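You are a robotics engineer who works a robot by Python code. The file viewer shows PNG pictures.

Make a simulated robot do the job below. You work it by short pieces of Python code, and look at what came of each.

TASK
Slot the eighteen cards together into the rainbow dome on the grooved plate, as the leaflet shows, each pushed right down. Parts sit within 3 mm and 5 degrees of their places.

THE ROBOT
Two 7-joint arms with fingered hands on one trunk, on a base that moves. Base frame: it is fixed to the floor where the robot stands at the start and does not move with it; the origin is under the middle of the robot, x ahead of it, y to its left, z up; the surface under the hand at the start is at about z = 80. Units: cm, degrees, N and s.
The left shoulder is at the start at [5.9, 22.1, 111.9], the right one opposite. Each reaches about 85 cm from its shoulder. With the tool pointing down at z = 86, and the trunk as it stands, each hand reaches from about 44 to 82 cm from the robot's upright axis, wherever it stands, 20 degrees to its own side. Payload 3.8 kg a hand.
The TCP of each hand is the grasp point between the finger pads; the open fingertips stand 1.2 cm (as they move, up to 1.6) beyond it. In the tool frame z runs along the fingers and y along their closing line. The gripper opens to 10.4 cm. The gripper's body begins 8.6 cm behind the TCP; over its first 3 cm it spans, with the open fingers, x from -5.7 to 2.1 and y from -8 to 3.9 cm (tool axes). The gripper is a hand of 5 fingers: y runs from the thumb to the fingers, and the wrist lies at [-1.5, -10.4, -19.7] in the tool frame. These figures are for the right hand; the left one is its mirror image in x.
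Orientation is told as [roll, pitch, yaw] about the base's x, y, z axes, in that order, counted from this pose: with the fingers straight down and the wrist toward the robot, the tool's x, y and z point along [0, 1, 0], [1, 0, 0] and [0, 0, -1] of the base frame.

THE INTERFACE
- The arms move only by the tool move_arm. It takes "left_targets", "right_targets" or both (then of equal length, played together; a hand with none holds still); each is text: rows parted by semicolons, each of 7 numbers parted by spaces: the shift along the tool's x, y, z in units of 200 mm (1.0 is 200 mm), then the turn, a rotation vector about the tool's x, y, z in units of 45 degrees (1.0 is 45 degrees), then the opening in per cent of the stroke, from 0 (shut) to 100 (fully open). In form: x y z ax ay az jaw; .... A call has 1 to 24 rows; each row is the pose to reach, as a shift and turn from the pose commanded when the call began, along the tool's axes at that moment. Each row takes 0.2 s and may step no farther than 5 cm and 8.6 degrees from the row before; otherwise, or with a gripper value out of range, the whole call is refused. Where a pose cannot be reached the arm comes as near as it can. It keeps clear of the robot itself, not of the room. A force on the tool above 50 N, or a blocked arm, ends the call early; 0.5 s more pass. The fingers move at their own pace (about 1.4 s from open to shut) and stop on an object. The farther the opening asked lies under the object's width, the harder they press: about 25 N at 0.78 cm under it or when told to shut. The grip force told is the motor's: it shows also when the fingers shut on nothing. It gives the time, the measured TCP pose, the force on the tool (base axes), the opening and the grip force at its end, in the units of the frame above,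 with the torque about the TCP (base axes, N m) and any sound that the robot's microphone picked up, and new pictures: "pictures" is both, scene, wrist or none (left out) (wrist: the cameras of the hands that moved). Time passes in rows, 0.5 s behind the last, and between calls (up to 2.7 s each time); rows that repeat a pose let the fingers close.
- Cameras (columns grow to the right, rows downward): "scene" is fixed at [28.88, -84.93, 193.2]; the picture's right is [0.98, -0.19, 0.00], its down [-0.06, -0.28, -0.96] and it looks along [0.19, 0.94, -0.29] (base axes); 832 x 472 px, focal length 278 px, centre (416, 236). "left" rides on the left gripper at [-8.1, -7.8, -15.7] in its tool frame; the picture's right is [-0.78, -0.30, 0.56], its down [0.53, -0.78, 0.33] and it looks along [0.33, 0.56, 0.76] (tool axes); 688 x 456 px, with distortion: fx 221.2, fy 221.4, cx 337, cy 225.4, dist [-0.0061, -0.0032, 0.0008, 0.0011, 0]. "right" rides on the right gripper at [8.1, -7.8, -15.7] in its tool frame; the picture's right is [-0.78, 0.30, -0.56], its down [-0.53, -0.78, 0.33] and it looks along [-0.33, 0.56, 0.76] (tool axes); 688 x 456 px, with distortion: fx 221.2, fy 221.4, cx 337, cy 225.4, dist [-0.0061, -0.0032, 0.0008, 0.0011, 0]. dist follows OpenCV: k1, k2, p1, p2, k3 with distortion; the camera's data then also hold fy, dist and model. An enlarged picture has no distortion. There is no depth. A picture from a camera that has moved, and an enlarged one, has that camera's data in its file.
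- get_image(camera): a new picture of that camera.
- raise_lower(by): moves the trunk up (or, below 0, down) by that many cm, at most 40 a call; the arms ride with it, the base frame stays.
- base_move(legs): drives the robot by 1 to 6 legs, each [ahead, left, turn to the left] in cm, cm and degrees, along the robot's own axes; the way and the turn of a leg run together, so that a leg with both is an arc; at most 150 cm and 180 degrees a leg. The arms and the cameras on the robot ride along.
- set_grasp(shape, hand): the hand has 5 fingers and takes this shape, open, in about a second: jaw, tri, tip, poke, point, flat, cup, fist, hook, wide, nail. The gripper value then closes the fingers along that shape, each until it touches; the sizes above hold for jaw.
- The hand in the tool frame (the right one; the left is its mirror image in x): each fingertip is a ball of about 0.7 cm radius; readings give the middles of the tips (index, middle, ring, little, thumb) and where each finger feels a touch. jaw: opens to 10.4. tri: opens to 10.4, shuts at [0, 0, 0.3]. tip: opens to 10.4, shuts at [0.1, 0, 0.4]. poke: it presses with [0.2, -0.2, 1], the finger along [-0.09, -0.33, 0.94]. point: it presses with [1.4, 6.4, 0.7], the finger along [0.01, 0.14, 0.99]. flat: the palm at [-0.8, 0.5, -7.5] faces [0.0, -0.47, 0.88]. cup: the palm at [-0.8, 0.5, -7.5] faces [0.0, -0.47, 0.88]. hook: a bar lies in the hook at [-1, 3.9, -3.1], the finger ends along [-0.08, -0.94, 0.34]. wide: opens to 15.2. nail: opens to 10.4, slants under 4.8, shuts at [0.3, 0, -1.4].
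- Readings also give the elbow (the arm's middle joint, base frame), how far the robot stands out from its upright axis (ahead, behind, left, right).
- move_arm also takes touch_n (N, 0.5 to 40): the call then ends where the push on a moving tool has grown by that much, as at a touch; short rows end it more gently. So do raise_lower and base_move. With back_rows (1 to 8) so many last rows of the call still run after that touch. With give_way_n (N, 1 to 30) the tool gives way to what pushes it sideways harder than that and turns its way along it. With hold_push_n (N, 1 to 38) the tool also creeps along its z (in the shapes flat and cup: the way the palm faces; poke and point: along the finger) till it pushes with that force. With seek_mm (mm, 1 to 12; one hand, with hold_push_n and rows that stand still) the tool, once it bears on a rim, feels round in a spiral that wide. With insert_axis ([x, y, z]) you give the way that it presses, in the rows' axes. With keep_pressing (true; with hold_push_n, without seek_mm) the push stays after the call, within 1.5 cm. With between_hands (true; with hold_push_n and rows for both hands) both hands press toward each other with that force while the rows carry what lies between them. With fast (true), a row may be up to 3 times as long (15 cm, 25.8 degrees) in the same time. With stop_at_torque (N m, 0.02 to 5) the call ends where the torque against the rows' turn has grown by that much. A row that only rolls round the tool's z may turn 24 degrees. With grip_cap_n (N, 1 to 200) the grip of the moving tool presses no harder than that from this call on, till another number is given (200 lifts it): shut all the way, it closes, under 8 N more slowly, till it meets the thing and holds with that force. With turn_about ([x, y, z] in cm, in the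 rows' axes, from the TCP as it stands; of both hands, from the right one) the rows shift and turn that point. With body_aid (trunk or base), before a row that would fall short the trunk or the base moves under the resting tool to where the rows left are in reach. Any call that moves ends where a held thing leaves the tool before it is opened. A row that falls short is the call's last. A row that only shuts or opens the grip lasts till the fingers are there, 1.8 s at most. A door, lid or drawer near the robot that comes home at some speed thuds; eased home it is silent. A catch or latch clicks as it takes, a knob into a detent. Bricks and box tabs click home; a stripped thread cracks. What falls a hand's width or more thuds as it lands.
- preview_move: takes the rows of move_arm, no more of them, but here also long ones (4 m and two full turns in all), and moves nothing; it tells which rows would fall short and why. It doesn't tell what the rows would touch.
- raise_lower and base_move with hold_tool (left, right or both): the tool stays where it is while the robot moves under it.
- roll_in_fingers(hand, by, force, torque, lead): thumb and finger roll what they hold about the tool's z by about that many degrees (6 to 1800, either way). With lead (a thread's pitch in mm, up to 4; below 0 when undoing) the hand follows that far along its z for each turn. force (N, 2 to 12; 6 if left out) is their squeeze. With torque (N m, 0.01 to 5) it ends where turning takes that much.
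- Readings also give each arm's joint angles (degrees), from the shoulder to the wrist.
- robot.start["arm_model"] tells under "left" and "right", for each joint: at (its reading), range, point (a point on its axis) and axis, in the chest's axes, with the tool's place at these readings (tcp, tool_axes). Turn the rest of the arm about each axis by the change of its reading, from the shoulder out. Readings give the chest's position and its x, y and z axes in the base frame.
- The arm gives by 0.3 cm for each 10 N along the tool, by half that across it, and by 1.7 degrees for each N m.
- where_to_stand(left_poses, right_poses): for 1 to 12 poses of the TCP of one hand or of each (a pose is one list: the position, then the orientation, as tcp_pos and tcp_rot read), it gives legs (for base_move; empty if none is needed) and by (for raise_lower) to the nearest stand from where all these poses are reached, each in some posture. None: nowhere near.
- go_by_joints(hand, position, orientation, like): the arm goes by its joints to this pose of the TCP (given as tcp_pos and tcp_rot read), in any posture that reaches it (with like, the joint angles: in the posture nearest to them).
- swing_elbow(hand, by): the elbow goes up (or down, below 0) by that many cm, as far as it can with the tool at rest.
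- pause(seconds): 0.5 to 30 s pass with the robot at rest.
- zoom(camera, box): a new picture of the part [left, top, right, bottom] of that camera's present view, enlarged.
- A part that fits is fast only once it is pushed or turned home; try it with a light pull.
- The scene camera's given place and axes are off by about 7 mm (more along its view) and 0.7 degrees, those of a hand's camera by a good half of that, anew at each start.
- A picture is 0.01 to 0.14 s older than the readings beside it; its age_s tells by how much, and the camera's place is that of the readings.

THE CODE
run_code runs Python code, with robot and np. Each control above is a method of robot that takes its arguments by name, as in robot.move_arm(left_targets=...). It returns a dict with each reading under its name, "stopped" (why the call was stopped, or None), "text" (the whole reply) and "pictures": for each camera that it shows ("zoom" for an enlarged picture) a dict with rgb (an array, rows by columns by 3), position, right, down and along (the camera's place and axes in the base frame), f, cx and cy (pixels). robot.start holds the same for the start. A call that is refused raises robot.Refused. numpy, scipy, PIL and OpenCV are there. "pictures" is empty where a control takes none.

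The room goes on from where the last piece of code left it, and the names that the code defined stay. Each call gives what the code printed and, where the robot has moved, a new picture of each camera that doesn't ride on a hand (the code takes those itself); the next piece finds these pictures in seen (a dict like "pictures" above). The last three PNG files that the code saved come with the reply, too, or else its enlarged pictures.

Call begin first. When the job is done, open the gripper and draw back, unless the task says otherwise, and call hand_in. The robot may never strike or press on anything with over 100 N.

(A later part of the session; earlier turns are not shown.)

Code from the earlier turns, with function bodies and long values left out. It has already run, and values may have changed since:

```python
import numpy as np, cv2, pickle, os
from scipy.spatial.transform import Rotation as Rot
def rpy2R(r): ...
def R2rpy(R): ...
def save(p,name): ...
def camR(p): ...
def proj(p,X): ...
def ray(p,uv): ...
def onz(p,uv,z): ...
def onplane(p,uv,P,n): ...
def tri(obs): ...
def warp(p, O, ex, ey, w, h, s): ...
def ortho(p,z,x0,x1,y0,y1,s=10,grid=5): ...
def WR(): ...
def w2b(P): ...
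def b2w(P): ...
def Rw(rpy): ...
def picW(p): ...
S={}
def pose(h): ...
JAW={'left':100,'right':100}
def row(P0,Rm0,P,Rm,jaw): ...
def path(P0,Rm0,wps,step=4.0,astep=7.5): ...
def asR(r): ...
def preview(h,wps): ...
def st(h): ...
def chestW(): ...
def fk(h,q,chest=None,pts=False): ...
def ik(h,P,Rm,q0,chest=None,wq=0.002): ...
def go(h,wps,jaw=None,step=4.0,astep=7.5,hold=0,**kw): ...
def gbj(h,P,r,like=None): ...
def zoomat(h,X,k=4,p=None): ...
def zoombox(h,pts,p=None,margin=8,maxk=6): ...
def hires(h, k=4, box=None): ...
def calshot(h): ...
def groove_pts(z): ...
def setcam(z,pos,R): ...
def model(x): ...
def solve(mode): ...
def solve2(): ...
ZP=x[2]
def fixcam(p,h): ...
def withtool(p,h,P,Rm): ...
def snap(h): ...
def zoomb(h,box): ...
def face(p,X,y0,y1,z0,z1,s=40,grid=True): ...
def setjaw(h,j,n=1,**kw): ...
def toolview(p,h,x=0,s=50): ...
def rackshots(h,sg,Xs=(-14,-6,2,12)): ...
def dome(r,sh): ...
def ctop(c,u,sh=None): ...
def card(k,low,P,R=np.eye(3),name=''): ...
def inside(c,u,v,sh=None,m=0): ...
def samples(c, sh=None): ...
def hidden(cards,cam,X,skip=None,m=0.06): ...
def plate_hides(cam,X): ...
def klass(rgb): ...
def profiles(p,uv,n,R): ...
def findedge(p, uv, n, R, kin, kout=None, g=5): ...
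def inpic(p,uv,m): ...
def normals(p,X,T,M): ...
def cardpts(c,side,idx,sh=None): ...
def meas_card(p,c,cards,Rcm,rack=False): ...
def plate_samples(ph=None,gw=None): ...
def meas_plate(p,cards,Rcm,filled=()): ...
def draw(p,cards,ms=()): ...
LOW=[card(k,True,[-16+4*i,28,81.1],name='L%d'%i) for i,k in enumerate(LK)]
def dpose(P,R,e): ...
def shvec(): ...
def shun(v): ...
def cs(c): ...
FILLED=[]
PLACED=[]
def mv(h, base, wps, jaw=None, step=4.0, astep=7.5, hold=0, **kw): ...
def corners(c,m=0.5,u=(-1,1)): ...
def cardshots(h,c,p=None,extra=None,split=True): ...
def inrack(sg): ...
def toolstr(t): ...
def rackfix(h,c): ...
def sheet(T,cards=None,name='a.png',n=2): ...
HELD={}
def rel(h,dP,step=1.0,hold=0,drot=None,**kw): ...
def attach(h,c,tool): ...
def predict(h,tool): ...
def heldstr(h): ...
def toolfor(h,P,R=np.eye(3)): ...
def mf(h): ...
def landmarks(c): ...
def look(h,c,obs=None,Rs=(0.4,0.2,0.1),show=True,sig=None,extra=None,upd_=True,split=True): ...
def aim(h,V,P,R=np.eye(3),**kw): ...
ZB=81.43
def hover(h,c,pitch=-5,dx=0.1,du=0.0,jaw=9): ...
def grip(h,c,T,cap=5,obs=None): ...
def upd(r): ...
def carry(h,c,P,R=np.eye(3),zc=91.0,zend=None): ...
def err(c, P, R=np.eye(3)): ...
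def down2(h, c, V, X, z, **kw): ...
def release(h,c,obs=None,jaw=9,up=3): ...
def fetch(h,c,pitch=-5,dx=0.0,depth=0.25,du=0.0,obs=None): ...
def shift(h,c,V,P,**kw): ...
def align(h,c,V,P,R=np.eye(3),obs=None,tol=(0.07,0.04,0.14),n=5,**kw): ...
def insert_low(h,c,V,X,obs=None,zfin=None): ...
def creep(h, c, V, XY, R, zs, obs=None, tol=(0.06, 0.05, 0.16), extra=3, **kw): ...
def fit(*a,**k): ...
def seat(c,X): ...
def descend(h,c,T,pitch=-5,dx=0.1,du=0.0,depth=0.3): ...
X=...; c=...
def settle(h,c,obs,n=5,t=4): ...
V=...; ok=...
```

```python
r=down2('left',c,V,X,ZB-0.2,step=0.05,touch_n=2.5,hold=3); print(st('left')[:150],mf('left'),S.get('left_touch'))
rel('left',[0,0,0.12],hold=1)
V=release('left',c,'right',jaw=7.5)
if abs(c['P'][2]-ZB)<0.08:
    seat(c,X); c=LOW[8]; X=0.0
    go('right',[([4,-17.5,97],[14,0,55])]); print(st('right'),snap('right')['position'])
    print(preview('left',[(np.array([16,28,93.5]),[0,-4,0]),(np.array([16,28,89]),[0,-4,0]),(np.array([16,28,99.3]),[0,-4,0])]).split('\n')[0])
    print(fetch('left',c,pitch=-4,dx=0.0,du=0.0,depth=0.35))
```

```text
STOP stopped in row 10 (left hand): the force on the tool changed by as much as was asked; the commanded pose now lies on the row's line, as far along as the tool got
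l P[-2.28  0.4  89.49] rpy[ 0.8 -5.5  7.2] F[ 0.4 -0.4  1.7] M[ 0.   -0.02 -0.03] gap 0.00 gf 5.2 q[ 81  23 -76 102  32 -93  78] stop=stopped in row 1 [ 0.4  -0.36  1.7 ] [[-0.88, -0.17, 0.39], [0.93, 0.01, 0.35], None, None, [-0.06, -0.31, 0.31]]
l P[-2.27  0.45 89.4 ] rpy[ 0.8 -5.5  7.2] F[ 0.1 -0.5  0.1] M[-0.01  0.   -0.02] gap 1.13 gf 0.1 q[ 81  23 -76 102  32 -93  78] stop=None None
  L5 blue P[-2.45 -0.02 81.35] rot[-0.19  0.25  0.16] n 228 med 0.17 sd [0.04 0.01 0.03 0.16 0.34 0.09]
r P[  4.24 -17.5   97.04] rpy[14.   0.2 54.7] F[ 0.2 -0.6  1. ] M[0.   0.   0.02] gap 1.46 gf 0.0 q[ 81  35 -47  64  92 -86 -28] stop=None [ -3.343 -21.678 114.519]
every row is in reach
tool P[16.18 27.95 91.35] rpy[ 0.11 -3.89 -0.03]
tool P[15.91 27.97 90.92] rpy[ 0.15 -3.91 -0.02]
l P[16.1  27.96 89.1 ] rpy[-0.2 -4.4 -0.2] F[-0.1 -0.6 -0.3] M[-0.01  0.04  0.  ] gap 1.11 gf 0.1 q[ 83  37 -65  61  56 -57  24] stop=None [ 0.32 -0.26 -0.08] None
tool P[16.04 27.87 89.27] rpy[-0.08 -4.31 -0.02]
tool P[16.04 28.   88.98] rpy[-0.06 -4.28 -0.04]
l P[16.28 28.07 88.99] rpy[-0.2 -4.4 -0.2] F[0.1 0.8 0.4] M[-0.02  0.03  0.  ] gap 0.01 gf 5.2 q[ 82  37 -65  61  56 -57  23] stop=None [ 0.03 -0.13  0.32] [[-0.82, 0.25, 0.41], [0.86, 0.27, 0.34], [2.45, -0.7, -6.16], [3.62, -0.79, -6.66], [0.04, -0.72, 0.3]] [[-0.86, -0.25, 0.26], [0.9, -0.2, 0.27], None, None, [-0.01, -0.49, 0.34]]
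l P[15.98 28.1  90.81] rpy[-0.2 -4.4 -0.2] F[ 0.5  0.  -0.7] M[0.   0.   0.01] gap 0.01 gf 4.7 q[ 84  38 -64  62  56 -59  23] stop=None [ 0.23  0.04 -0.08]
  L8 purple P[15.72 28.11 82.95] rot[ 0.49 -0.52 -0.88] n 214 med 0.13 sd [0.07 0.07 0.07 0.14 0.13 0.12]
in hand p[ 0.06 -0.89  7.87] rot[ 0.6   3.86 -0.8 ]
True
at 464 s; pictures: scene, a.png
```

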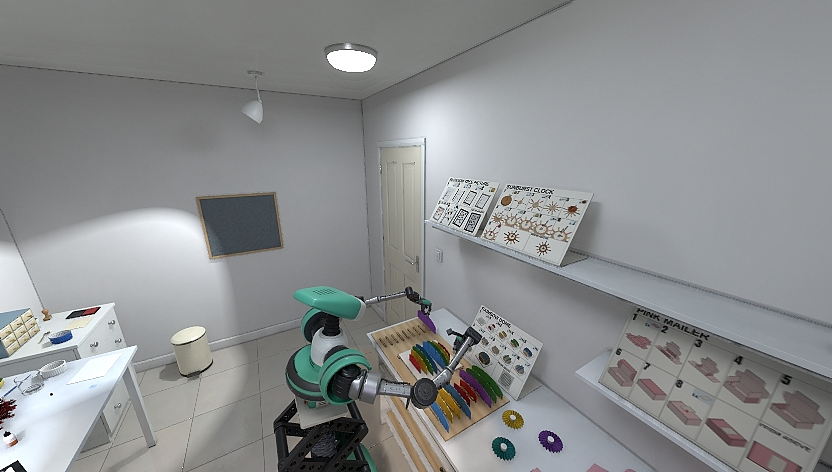

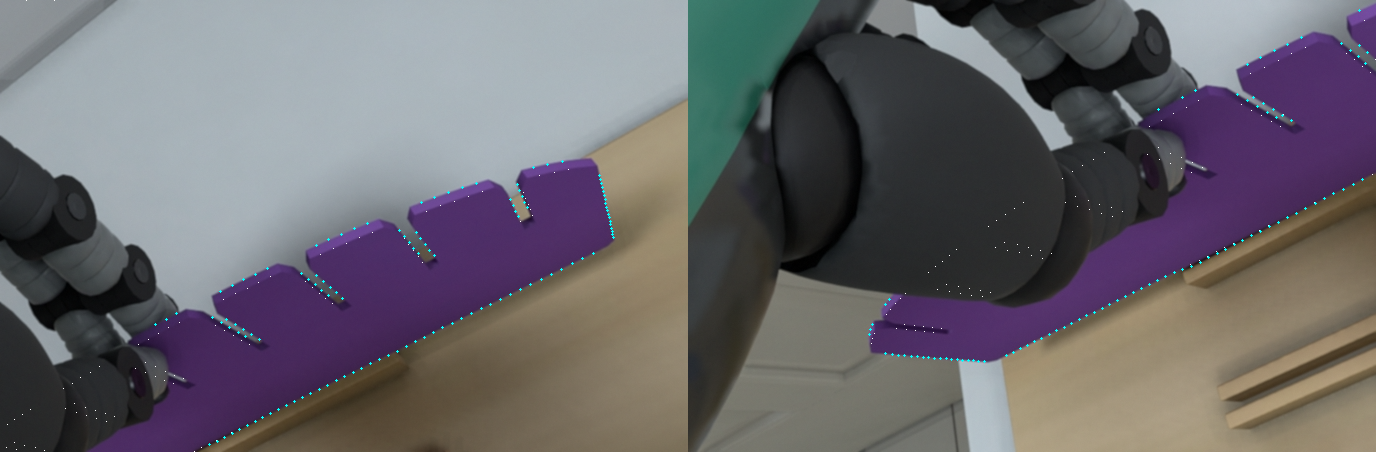

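```python
if carry('left',c,[X,0,90.6]):
    V=look('left',c,'right',Rs=(0.7,0.3,0.12),extra=90.)
    aim('left',V,[X,0,ZP+3],step=1.0,touch_n=3); V=look('left',c,'right',Rs=(0.7,0.3,0.12))
    aim('left',V,[X,0,ZP+1.2],step=0.5,touch_n=3); V=look('left',c,'right',Rs=(0.5,0.25,0.12))
    V,ok=creep('left',c,V,[X,0],np.eye(3),[ZP+0.7,ZP+0.35,ZP+0.15],'right',extra=4); print(ok)
```

```text
l P[ 0.31 -0.07 98.56] rpy[-0.9 -4.   0.6] F[-0.5  0.1  0.7] M[-0.    0.02 -0.01] gap 0.01 gf 5.4 q[ 90  22 -70  97  44 -92  67] stop=None
  L8 purple P[ 0.11 -0.23 90.79] rot[-1.17 -0.86  0.46] n 588 med 0.21 sd [0.01 0.01 0.02 0.08 0.06 0.03]
  tool P[ 0.37 -0.04 98.66] rpy[-0.88 -4.04  0.72] in hand p[-0.06 -0.82  7.83] rot[-0.31  3.19 -0.21]
  L8 purple P[-0.03  0.02 85.51] rot[-0.39 -0.31 -0.43] n 595 med 0.24 sd [0.01 0.01 0.02 0.09 0.06 0.03]
  tool P[ 0.32  0.06 93.36] rpy[ 0.17 -3.22  0.13] in hand p[-0.07 -0.8   7.82] rot[-0.59  2.92 -0.57]
  L8 purple P[-0.02 -0.09 83.77] rot[-0.01  0.19  0.17] n 440 med 0.24 sd [0.01 0.01 0.02 0.1  0.07 0.03]
  tool P[ 0.4  -0.08 91.64] rpy[ 0.5  -2.76  0.7 ] in hand p[-0.07 -0.79  7.84] rot[-0.53  2.95 -0.55]
  L8 purple P[ 0.12  0.02 83.04] rot[-0.04  0.47  0.1 ] n 500 med 0.22 sd [0.01 0.01 0.02 0.11 0.06 0.03]
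  tool P[ 0.56  0.02 90.95] rpy[ 0.49 -2.79  0.66] in hand p[-0.07 -0.82  7.88] rot[-0.56  3.26 -0.59]
  err [0.144 0.018 0.016] z 83.04
  L8 purple P[-0.01 -0.02 82.89] rot[0.04 0.31 0.12] n 401 med 0.29 sd [0.01 0.01 0.02 0.11 0.07 0.03]
  tool P[ 0.41 -0.01 90.77] rpy[ 0.51 -2.78  0.67] in hand p[-0.07 -0.8   7.85] rot[-0.49  3.08 -0.57]
  err [0.036 0.015 0.015] z 82.89
  L8 purple P[-0.01  0.1  82.75] rot[0.01 0.29 0.11] n 368 med 0.31 sd [0.01 0.01 0.02 0.11 0.08 0.03]
  tool P[ 0.41  0.11 90.62] rpy[ 0.49 -2.77  0.65] in hand p[-0.07 -0.8   7.85] rot[-0.5   3.05 -0.57]
  err [0.031 0.104 0.003] z 82.75
  L8 purple P[-0.01 -0.02 82.65] rot[0.07 0.32 0.13] n 381 med 0.40 sd [0.01 0.01 0.02 0.1  0.08 0.03]
  tool P[ 0.41 -0.02 90.52] rpy[ 0.52 -2.75  0.66] in hand p[-0.07 -0.8   7.84] rot[-0.47  3.07 -0.56]
  err [0.038 0.025 0.027] z 82.65
True
at 477 s; pictures: scene, a.png
```

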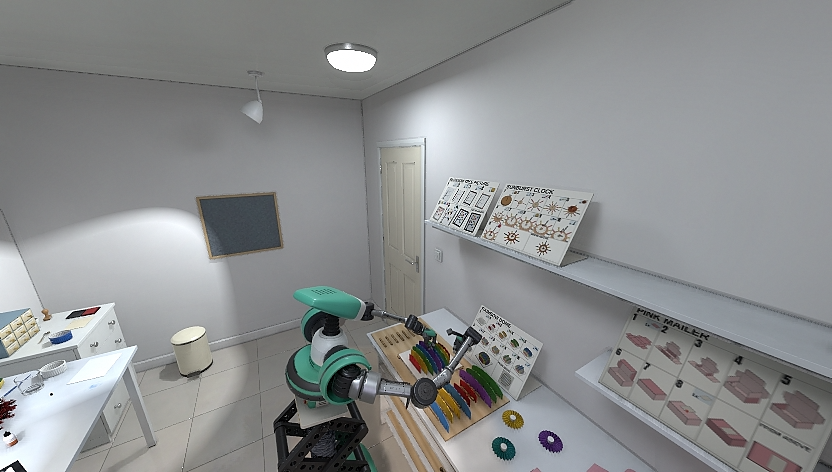

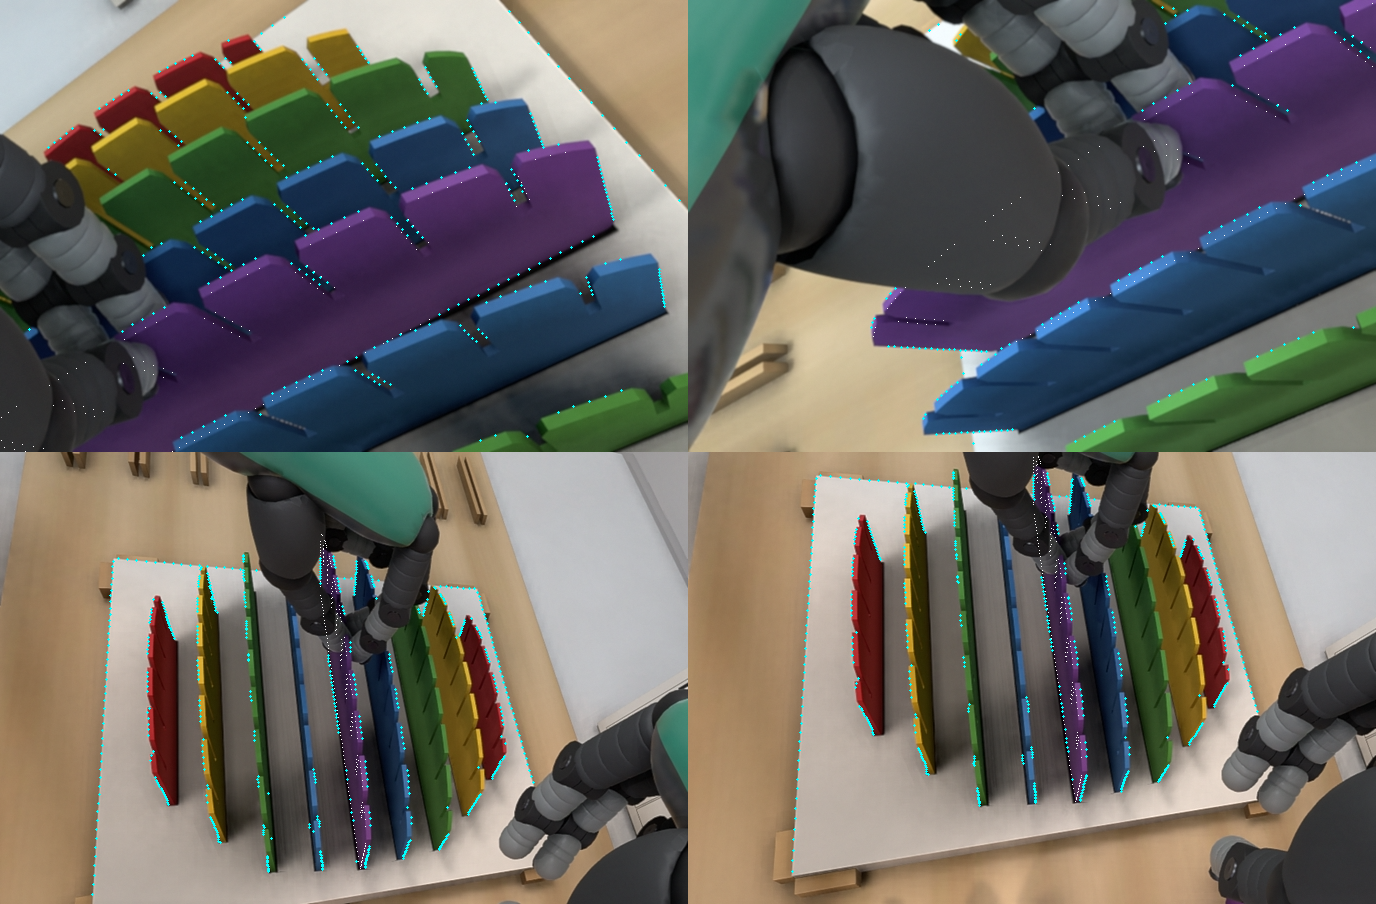

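```python
r=shift('left',c,V,[X,0,ZP-0.6],step=0.1,touch_n=2.5,hold=2); print(st('left')[:150],mf('left'),S.get('left_touch'))
V=look('left',c,'right',Rs=(0.4,0.15,0.1))
save(zoomat('right',V[0][0]['tool'][0],6),'b.png')
```

```text
STOP stopped in row 8 (left hand): the force on the tool changed by as much as was asked; the commanded pose now lies on the row's line, as far along as the tool got
l P[ 0.4   0.04 90.06] rpy[ 0.4 -2.7  0.7] F[0.5 2.3 0.8] M[-0.02 -0.    0.05] gap 0.01 gf 4.1 q[ 83  22 -75  96  38 -86  69] stop=stopped in row 8 (l [0.49 2.27 0.8 ] [[-0.93, -0.3, 0.33], [0.91, -0.26, 0.35], None, None, [0.06, -0.6, 0.3]]
  L8 purple P[ 0.03 -0.09 82.27] rot[-0.95 -0.15 -0.04] n 273 med 0.23 sd [0.01 0.01 0.02 0.11 0.13 0.03]
  tool P[ 0.42 -0.02 90.08] rpy[ 0.49 -2.73  0.66] in hand p[-0.13 -0.77  7.78] rot[-1.47  2.57 -0.72]
at 479 s; pictures: scene, a.png, b.png
```

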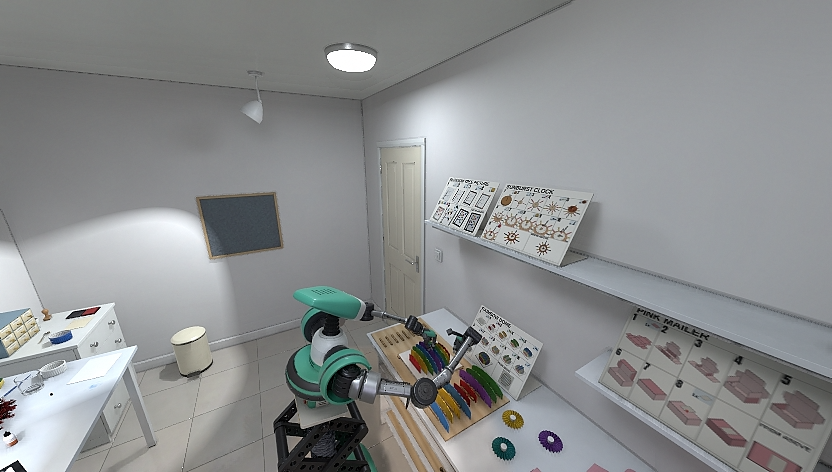

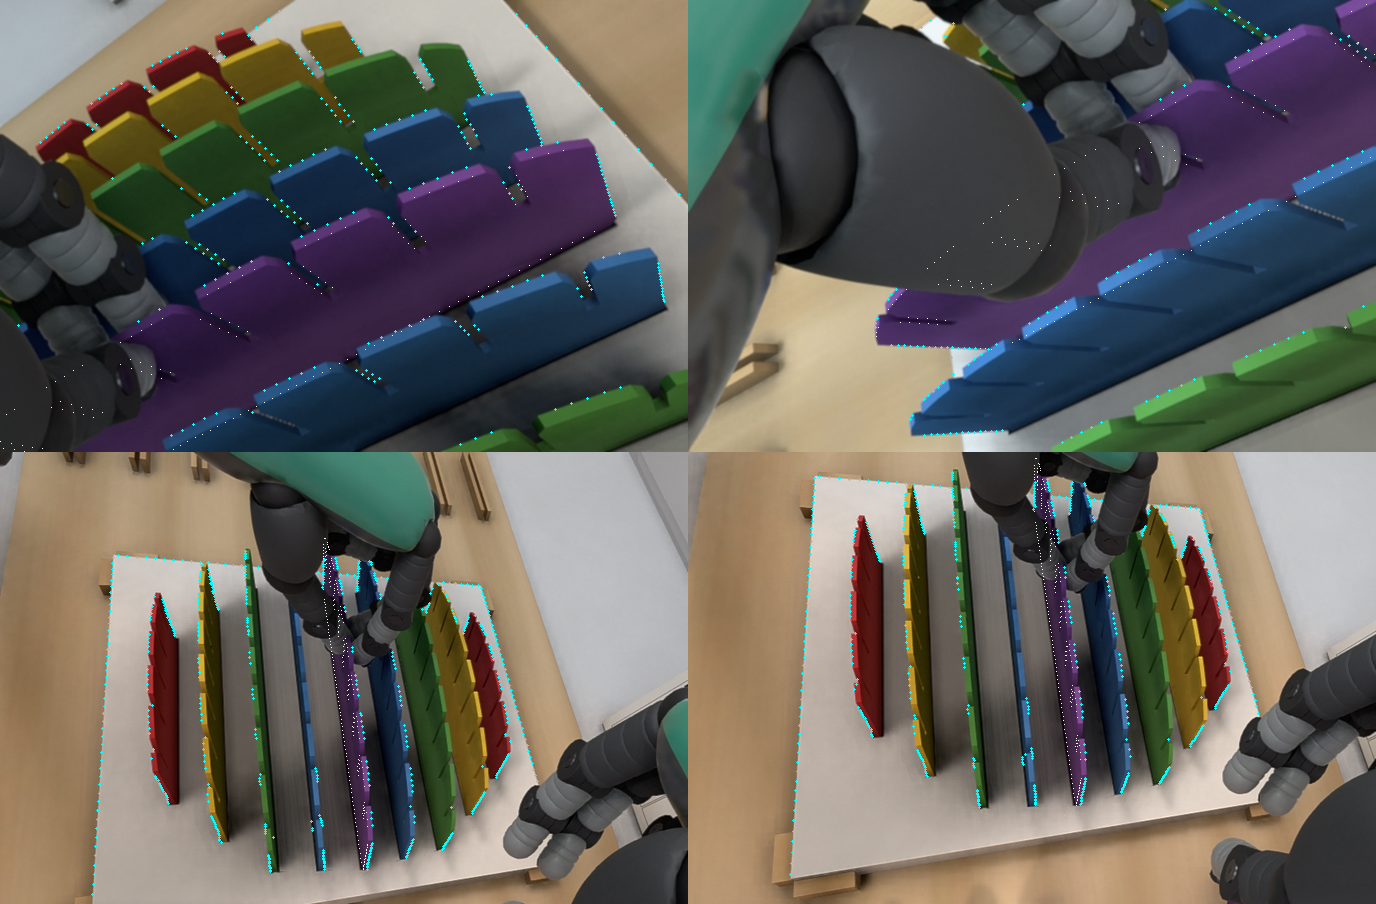

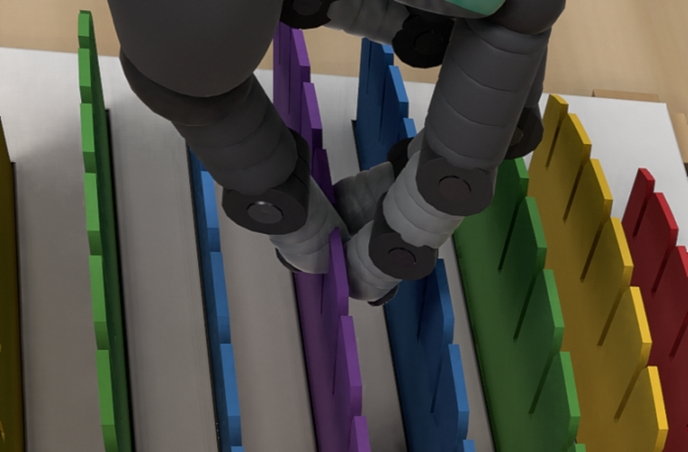

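```python
t=V[0][0]['tool']
r=mv('left',t,[(t[0]+[0,0.03,0.2],t[1]),(t[0]+[0,0.17,0.2],t[1])],step=0.06,hold=2); print(st('left')[:150],mf('left'))
V=look('left',c,'right',Rs=(0.4,0.15,0.1))
if c['P'][1]>-0.035:
    t=V[0][0]['tool']
    r=mv('left',t,[(t[0]+[0,0.03,-0.45],t[1])],step=0.06,hold=3,touch_n=2.5); print(st('left')[:150],mf('left'),S.get('left_touch'))
    V=look('left',c,'right',Rs=(0.4,0.15,0.1))
```

```text
l P[ 0.46  0.15 90.18] rpy[ 0.4 -2.7  0.7] F[0.4 1.4 0.4] M[-0.04 -0.02  0.02] gap 0.01 gf 5.0 q[ 83  23 -75  96  38 -86  69] stop=None [ 0.17 -0.04  0.3 ]
  L8 purple P[ 0.03  0.08 82.45] rot[-0.47  0.06 -0.07] n 292 med 0.26 sd [0.01 0.01 0.02 0.1  0.13 0.03]
  tool P[ 0.46  0.12 90.27] rpy[ 0.48 -2.75  0.64] in hand p[-0.09 -0.8   7.78] rot[-0.98  2.8  -0.74]
STOP stopped in row 10 (left hand): the force on the tool changed by as much as was asked; the commanded pose now lies on the row's line, as far along as the tool got
l P[ 0.46 -0.01 89.96] rpy[ 0.4 -2.7  0.7] F[-1.   0.1  0.9] M[-0.02  0.03  0.  ] gap 0.01 gf 5.3 q[ 83  23 -75  96  38 -86  69] stop=stopped in row 1 [ 0.53 -3.03  0.12] [[-0.88, -0.29, 0.31], [0.93, -0.29, 0.32], None, None, [-0.08, -0.58, 0.28]]
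  L8 purple P[ 0.04  0.11 82.1 ] rot[ 1.31 -0.18 -0.02] n 279 med 0.22 sd [0.01 0.01 0.02 0.1  0.13 0.03]
  tool P[ 0.44 -0.03 89.88] rpy[ 0.52 -2.72  0.67] in hand p[ 0.07 -0.77  7.76] rot[ 0.75  2.54 -0.71]
at 484 s; pictures: scene, a.png
```

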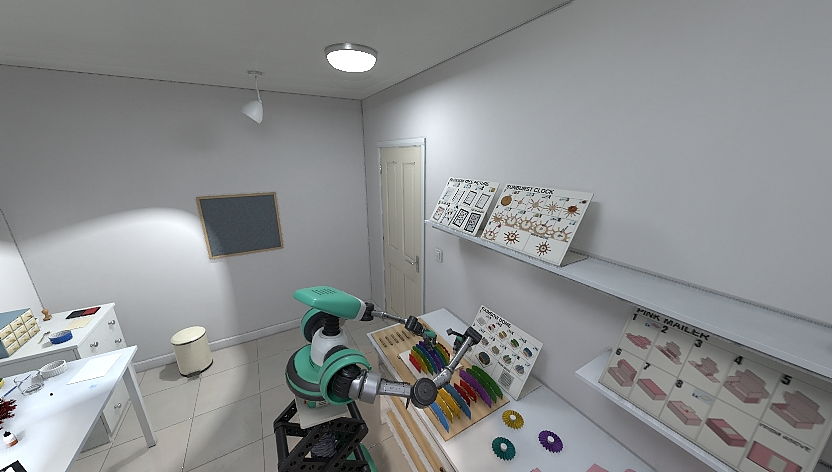

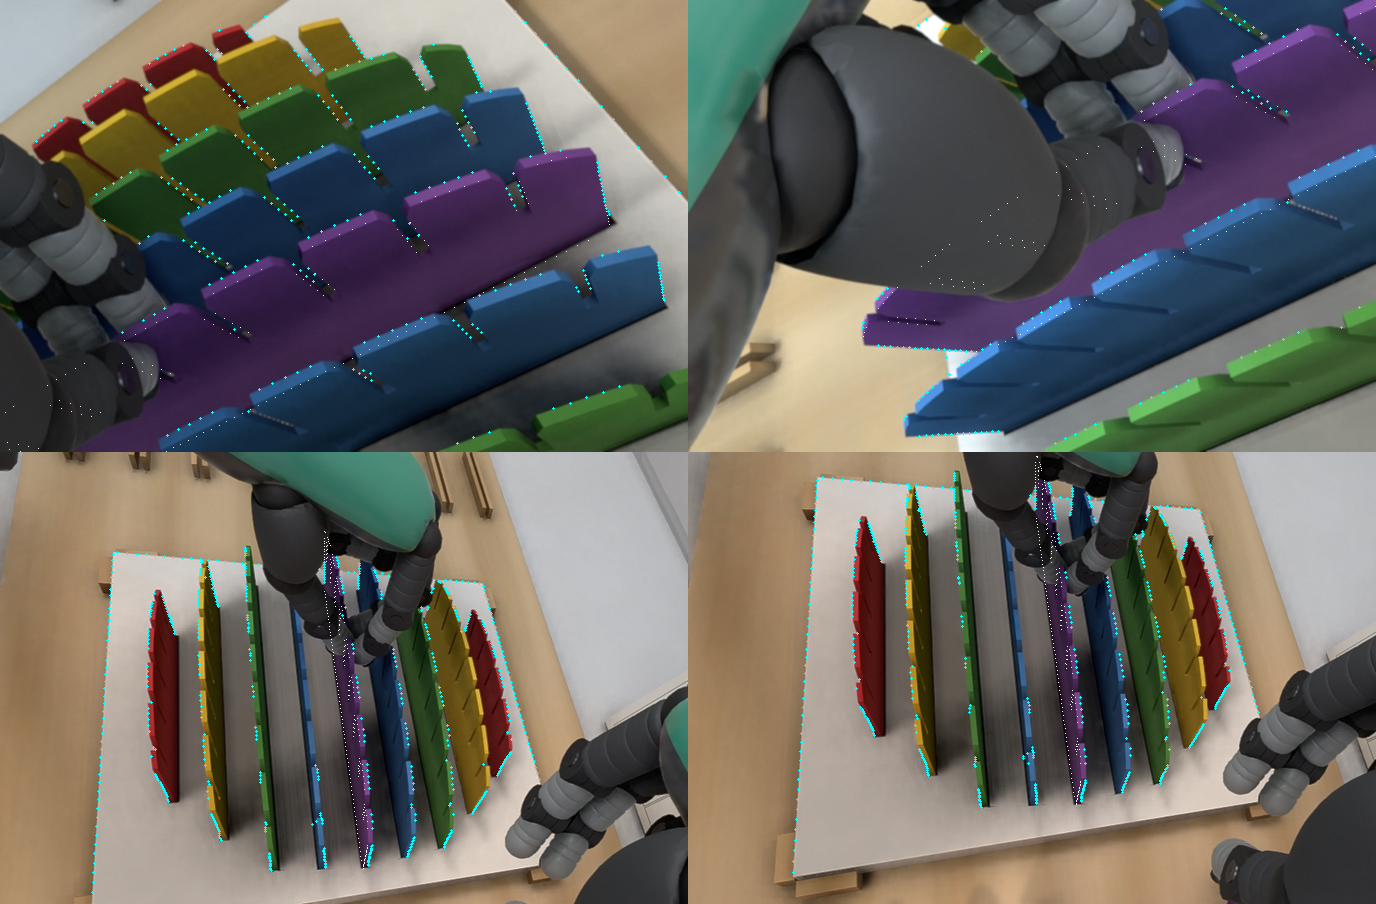

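```python
t=V[0][0]['tool']
r=mv('left',t,[(t[0]+[0,-0.04,0.12],t[1]),(t[0]+[0,-0.15,0.12],t[1])],step=0.05,hold=3); print(st('left')[:150],mf('left'))
V=look('left',c,'right',Rs=(0.4,0.15,0.1))
```

```text
l P[ 0.45 -0.1  89.94] rpy[ 0.4 -2.7  0.7] F[-0.5 -0.2 -0.2] M[ 0.01 -0.01  0.03] gap 0.01 gf 5.2 q[ 83  22 -75  96  38 -86  69] stop=None [-0.4   0.29 -0.18]
  L8 purple P[ 0.04 -0.02 82.21] rot[ 0.87 -0.15 -0.02] n 285 med 0.21 sd [0.01 0.01 0.02 0.1  0.12 0.03]
  tool P[ 0.45 -0.12 90.01] rpy[ 0.51 -2.73  0.64] in hand p[ 0.04 -0.78  7.77] rot[ 0.33  2.57 -0.69]
at 486 s; pictures: scene, a.png
```

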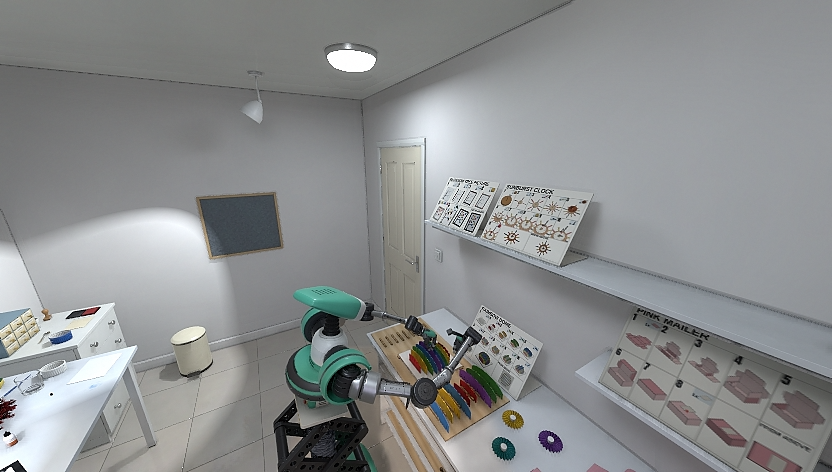

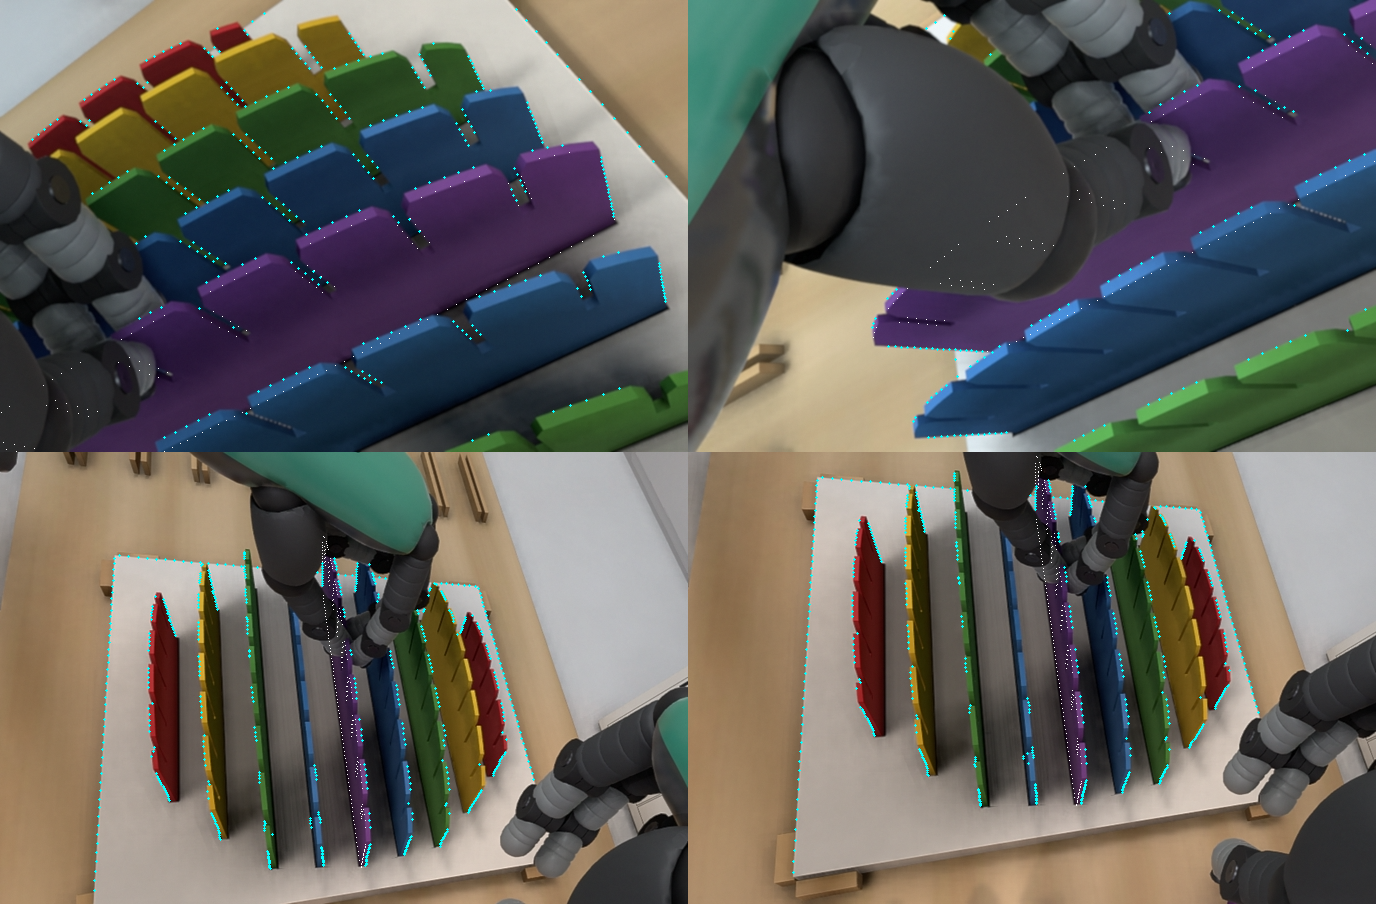

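```python
t=V[0][0]['tool']
r=mv('left',t,[(t[0]+[-0.05,0.0,-0.38],t[1])],step=0.05,hold=3,touch_n=2.5); print(st('left')[:150],mf('left'),S.get('left_touch'))
V=look('left',c,'right',Rs=(0.4,0.15,0.1))
```

```text
l P[ 0.26  0.01 89.42] rpy[ 0.4 -2.7  0.7] F[ 0.2  0.  -0.6] M[-0.02  0.01  0.  ] gap 0.01 gf 5.3 q[ 82  22 -75  96  37 -85  69] stop=None [-0.07  0.    0.05] [[-0.94, -0.33, 0.29], [0.99, -0.34, 0.34], None, None, [0.0, -0.5, 0.29]]
  L8 purple P[ 0.02 -0.01 81.78] rot[ 1.29 -1.03  0.04] n 266 med 0.24 sd [0.01 0.01 0.02 0.11 0.14 0.04]
  tool P[ 0.32 -0.17 89.57] rpy[ 0.5  -2.72  0.66] in hand p[ 0.1  -0.67  7.77] rot[ 0.75  1.68 -0.63]
at 488 s; pictures: scene, a.png
```

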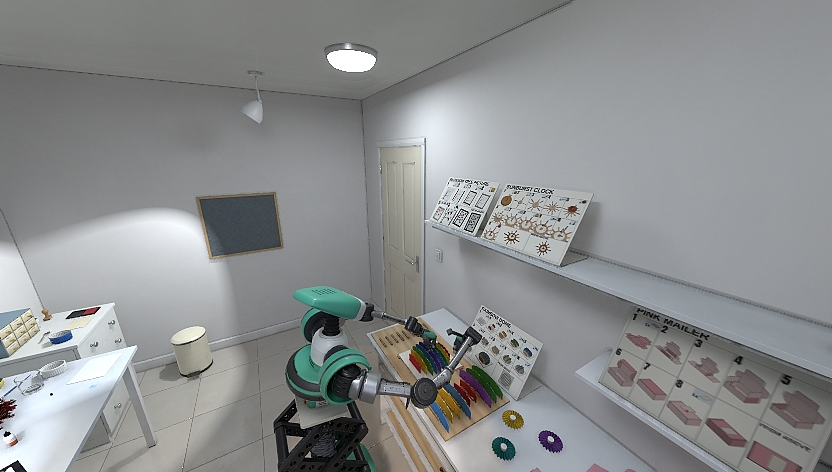

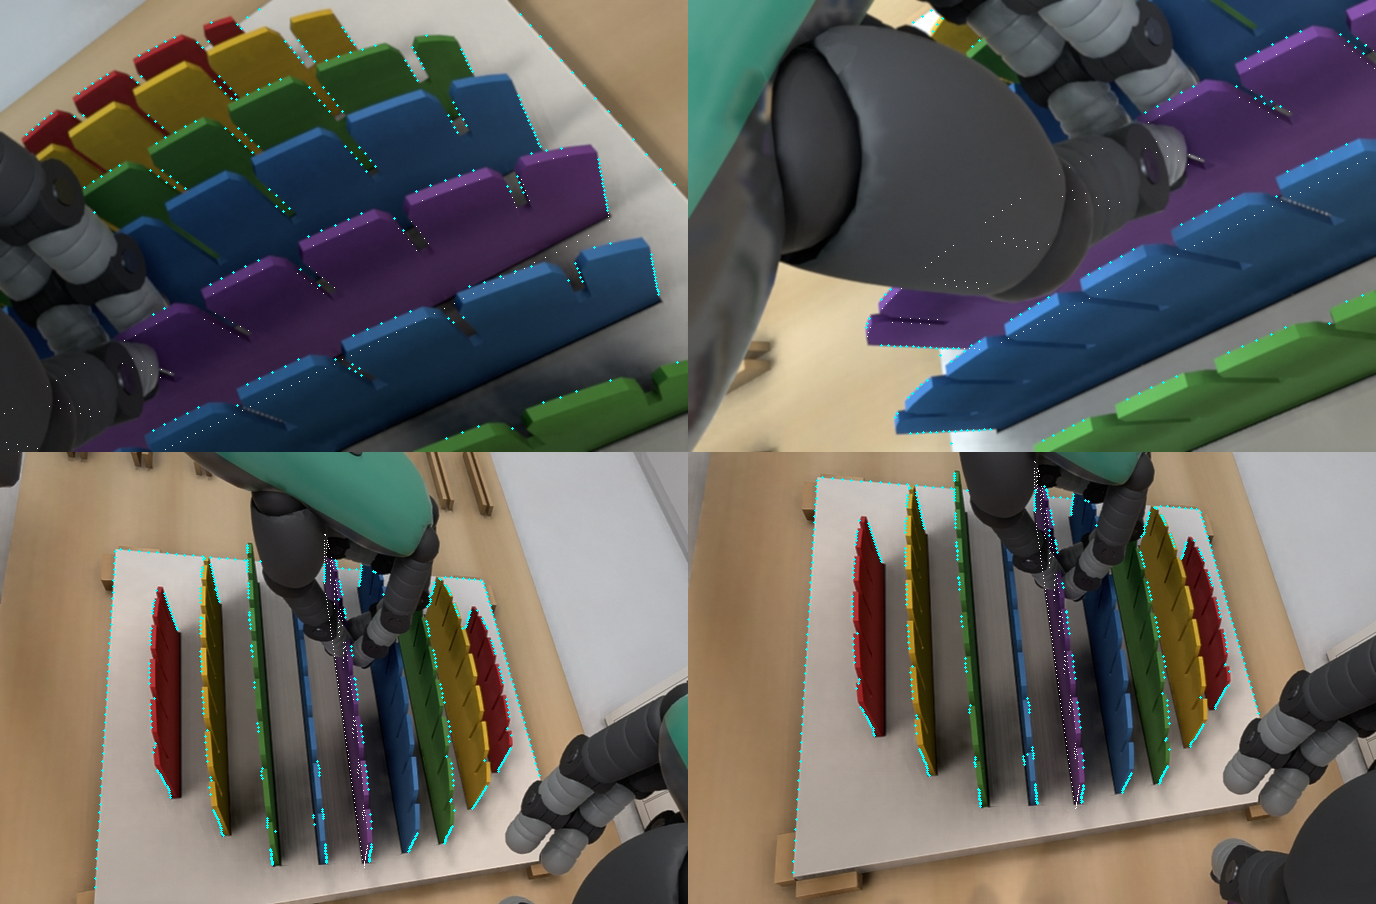

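```python
t=V[0][0]['tool']
r=mv('left',t,[(t[0]+[-0.2,0.12,0.1],t[1])],hold=1)
t=pose('left'); r=mv('left',t,[(t[0]+[-0.1,0,0.1],t[1])],jaw=6.5,hold=2); print(st('left')[:150],mf('left'),S.get('left_touch')); HELD.pop('left')
rel('left',[0,0,3],step=0.5,hold=1); FILLED.append(4); PLACED.append(c); seat(c,0)
go('left',[([2,16,97],[-10,0,-30])]); upd(robot.pause(seconds=1)); print(st('left'))
def survey(cards,hands=('left','right'),Rs=(0.5,0.25,0.12),sig=None):
    V=[]
    for h in hands:
        p=snap(h); T=[zoombox(h,[[x_,y_,z_] for x_ in xs for y_ in ys for z_ in(ZP,88.5)],p,maxk=4) for xs in((-10.5,1),(-1,10.5)) for ys in((-12,1),(-1,12))]
        T.append(zoombox(h,[[x_,y_,ZP] for x_ in(-13.2,13.2) for y_ in(-13.2,13.2)],p)); V.append(T)
    fit(V,cards,known=[d for d in PLACED if not any(d is e for e in cards)],Rs=Rs,filled=FILLED,sig=sig or [np.array([.3,.3,.3,3,3,3])]*len(cards))
    sheet([v[-1] for v in V],[]); return V
V=survey(sorted(PLACED,key=lambda d:d['P'][0]))
```

```text
l P[-0.02  0.04 89.61] rpy[ 0.4 -2.7  0.7] F[ 0.6 -0.2  0.2] M[ 0.01 -0.   -0.01] gap 0.78 gf 0.1 q[ 82  23 -75  97  37 -86  70] stop=None [-0.14  0.17 -0.21] None
l P[ 2.28 16.11 96.78] rpy[-10.    0.  -30.1] F[-0.6 -1.   0.4] M[-0.04  0.01 -0.01] gap 0.48 gf 0.2 q[ 80  48 -56  91  80 -70  10] stop=None
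  L2 red P[-9.63  0.03 81.43] rot[ 0.2   0.33 -0.03] n 284 med 0.19 sd [0.01 0.03 0.05 0.43 0.16 0.05]
  L7 yellow P[-7.2  -0.02 81.43] rot[-0.23  0.25  0.06] n 163 med 0.12 sd [0.04 0.18 0.19 0.63 0.24 0.09]
  L1 green P[-4.76  0.03 81.34] rot[ 0.39 -0.16 -0.01] n 425 med 0.18 sd [0.02 0.04 0.04 0.34 0.13 0.04]
  L5 blue P[-2.33 -0.03 81.39] rot[ 0.04 -0.42  0.09] n 311 med 0.17 sd [0.02 0.04 0.07 0.3  0.17 0.05]
  L8 purple P[ 0.04  0.02 81.41] rot[ 0.11 -0.06  0.02] n 518 med 0.15 sd [0.01 0.02 0.03 0.17 0.1  0.03]
  L4 blue P[ 2.38 -0.   81.38] rot[-0.01  2.84 -0.01] n 508 med 0.30 sd [0.01 0.02 0.02 0.13 0.13 0.03]
  L0 green P[ 4.82  0.02 81.38] rot[0.04 0.02 0.02] n 469 med 0.13 sd [0.01 0.02 0.02 0.14 0.16 0.04]
  L6 yellow P[ 7.19 -0.   81.39] rot[0.07 2.79 0.02] n 379 med 0.21 sd [0.02 0.02 0.03 0.16 0.24 0.05]
  L3 red P[ 9.6  -0.03 81.37] rot[-0.09  0.43 -0.13] n 240 med 0.15 sd [0.04 0.03 0.04 0.31 0.48 0.11]
at 494 s; pictures: scene, a.png
```

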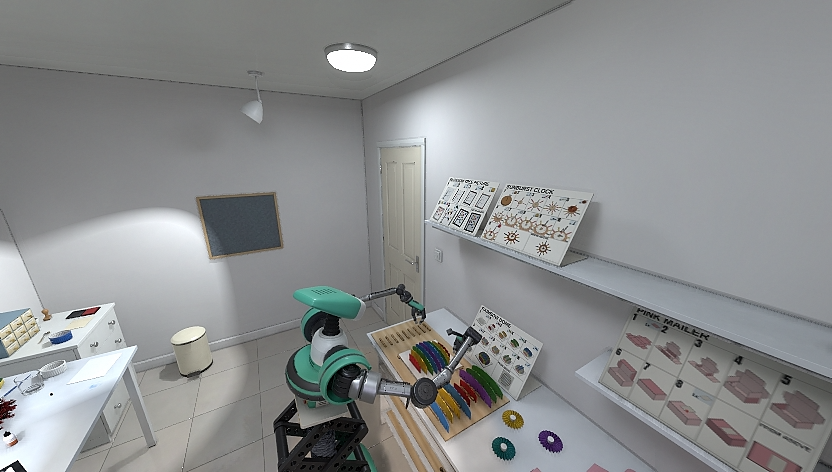

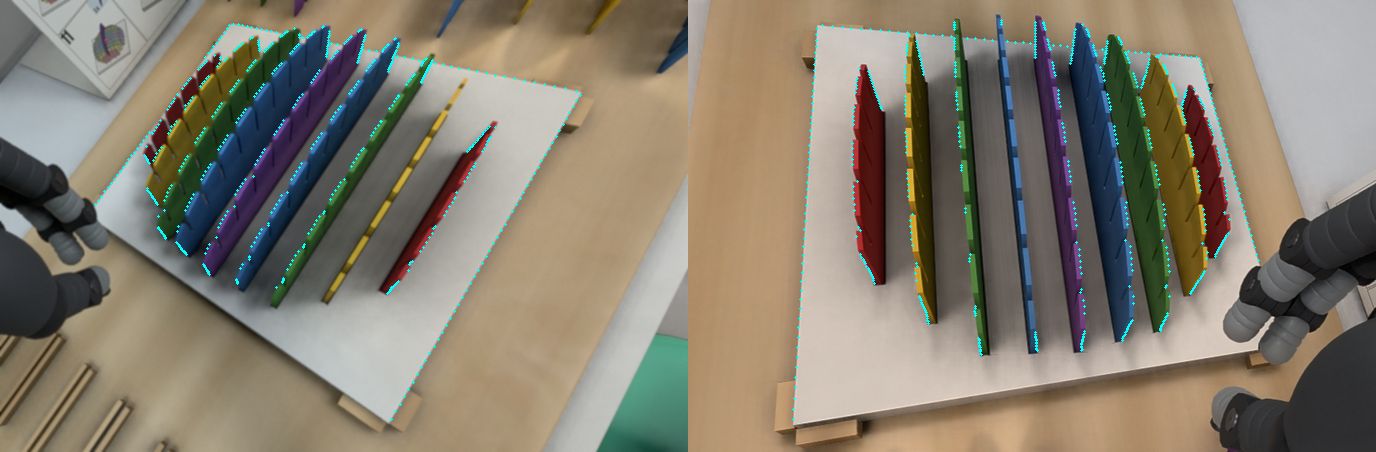

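```python
for d in PLACED:
    d['P']=np.array([round(d['P'][0]/2.4)*2.4,0,81.41]); d['R']=Rot.from_euler('y',2.8 if d['name'] in('L4','L6') else 0,degrees=True).as_matrix()
go('left',[([0,4,97],[-35,0,0])])
r=upd(robot.set_grasp(shape='poke',hand='left')); print(S['left_fingertips'],S['left_finger_gap'])
JAW['left']=100; upd(robot.pause(seconds=1)); print(S['left_fingertips'],S['left_finger_gap'],st('left'))
go('right',[([2,-17,98],[22,0,68])]); print(st('right'))
z=zoomat('right',pose('left')[0]-3*pose('left')[1][:,2],4); 
save(np.hstack([toolview(z,'left'),np.pad(zoomat('left',pose('left')[0],3)['rgb'],((0,48),(0,0),(0,0)))[:500]]),'a.png')
```

```text
[[0.0, 1.04, 0.62], [0.91, -0.37, -4.23], [2.48, -0.73, -5.19], [3.91, -0.9, -5.51], [-3.59, 3.91, -3.13]] 0.0
[[-0.5, -1.24, -0.2], [0.86, -0.39, -4.73], [2.52, -0.72, -5.54], [3.71, -0.87, -6.18], [-1.65, 0.8, -3.93]] 0.0 l P[ 0.06  3.93 97.14] rpy[-35.    0.2   0.1] F[-0.8 -0.8 -0.2] M[ 0.02 -0.01 -0.04] gap 0.00 gf 0.1 q[ 74  44 -59 107  60 -60  70] stop=None
r P[  1.99 -16.98  98.07] rpy[22.1  0.  68.1] F[-0.7  0.2  0.4] M[ 0.01 -0.    0.02] gap 1.46 gf 0.2 q[ 86  27 -46  49  97 -99 -40] stop=None
at 499 s; pictures: scene, a.png
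```

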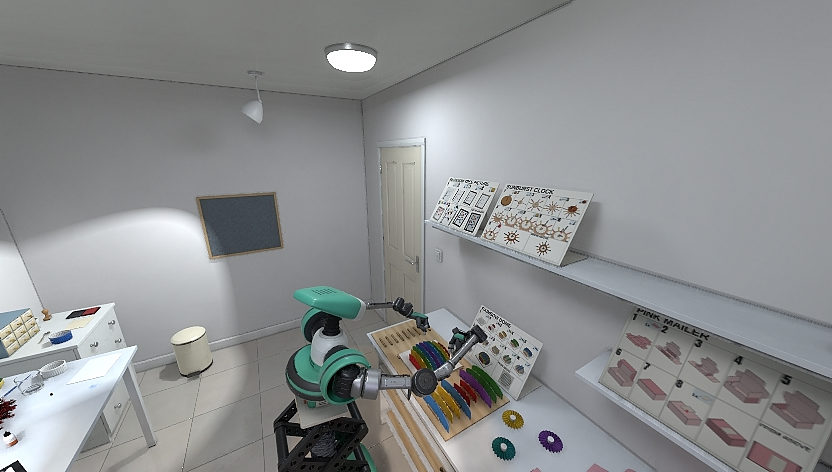

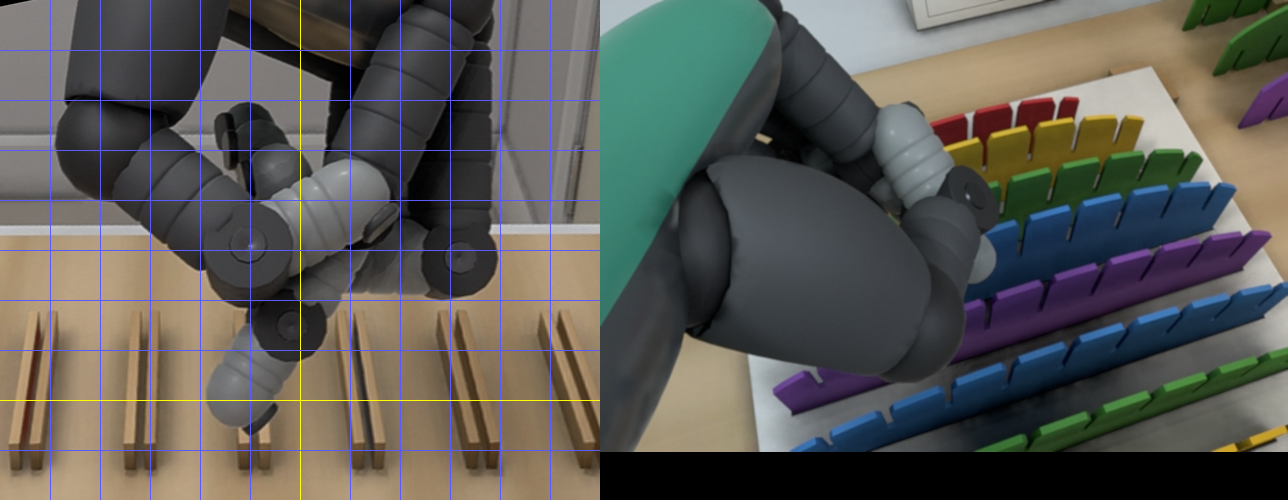

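```python
for i in range(2):
    upd(robot.pause(seconds=1.5)); print(S['left_fingertips'],S['left_finger_gap'],S.get('left_touch'))
go('left',[([4,2,95],[0,0,0])],hold=2); print(S['left_fingertips'],st('left'))
upd(robot.pause(seconds=1.5)); print(S['left_fingertips'],S['left_finger_gap'],S.get('left_touch'))
```

```text
[[-0.5, -1.24, -0.2], [0.86, -0.39, -4.73], [2.52, -0.72, -5.54], [3.71, -0.87, -6.18], [-1.65, 0.8, -3.93]] 0.0 None
[[-0.5, -1.24, -0.2], [0.86, -0.39, -4.73], [2.52, -0.72, -5.54], [3.71, -0.87, -6.18], [-1.65, 0.8, -3.93]] 0.0 None
[[-0.5, -1.24, -0.2], [0.86, -0.39, -4.73], [2.52, -0.72, -5.54], [3.71, -0.87, -6.18], [-1.65, 0.8, -3.93]] l P[ 3.88  2.1  95.05] rpy[ 0.  -0.1 -0.1] F[0.2 0.7 0.3] M[ 0.    0.   -0.02] gap 0.00 gf 0.1 q[ 90  22 -73  87  47 -85  60] stop=None
[[-0.5, -1.24, -0.2], [0.86, -0.39, -4.73], [2.52, -0.72, -5.54], [3.71, -0.87, -6.18], [-1.65, 0.8, -3.93]] 0.0 None
at 505 s; pictures: scene
```

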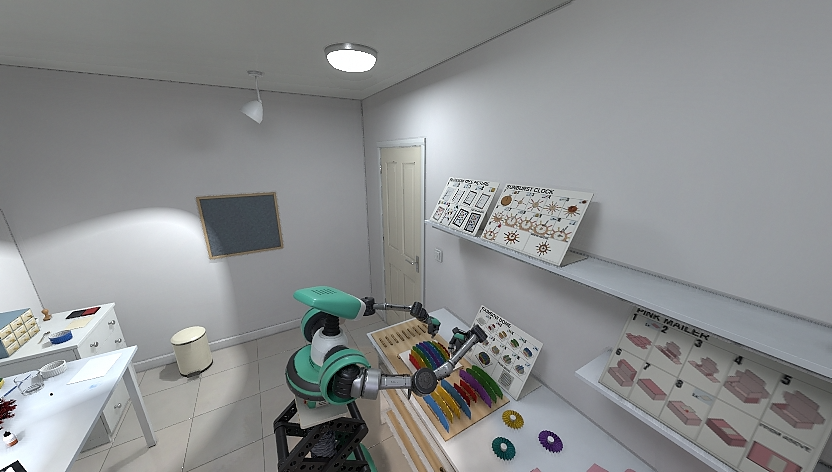

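```python
upd(robot.set_grasp(shape='tip',hand='left')); upd(robot.pause(seconds=1.5)); print(S['left_fingertips'])
upd(robot.set_grasp(shape='poke',hand='left')); print(S['left_fingertips']); upd(robot.pause(seconds=2)); print(S['left_fingertips'])
setjaw('left',100,3); print(S['left_fingertips'],S['left_finger_gap'],S['left_grasp_force'])
save(zoomat('right',pose('left')[0]-3*pose('left')[1][:,2],4),'a.png')
```

```text
[[-0.01, 5.59, 0.23], [0.86, -0.39, -4.73], [2.52, -0.72, -5.54], [3.61, -0.75, -6.22], [0.05, -5.94, 0.23]]
[[-0.14, 0.48, 0.49], [0.95, -0.3, -4.11], [2.49, -0.75, -5.13], [3.91, -0.95, -5.48], [-1.2, 0.09, -3.94]]
[[-0.21, 0.0, 0.3], [0.91, -0.27, -4.71], [2.54, -0.76, -5.48], [3.74, -0.74, -6.2], [-0.58, -0.32, -4.14]]
[[-0.21, 0.0, 0.3], [0.91, -0.27, -4.71], [2.54, -0.76, -5.48], [3.74, -0.74, -6.2], [-0.58, -0.32, -4.14]] 0.0 0.1
at 512 s; pictures: scene, a.png
```

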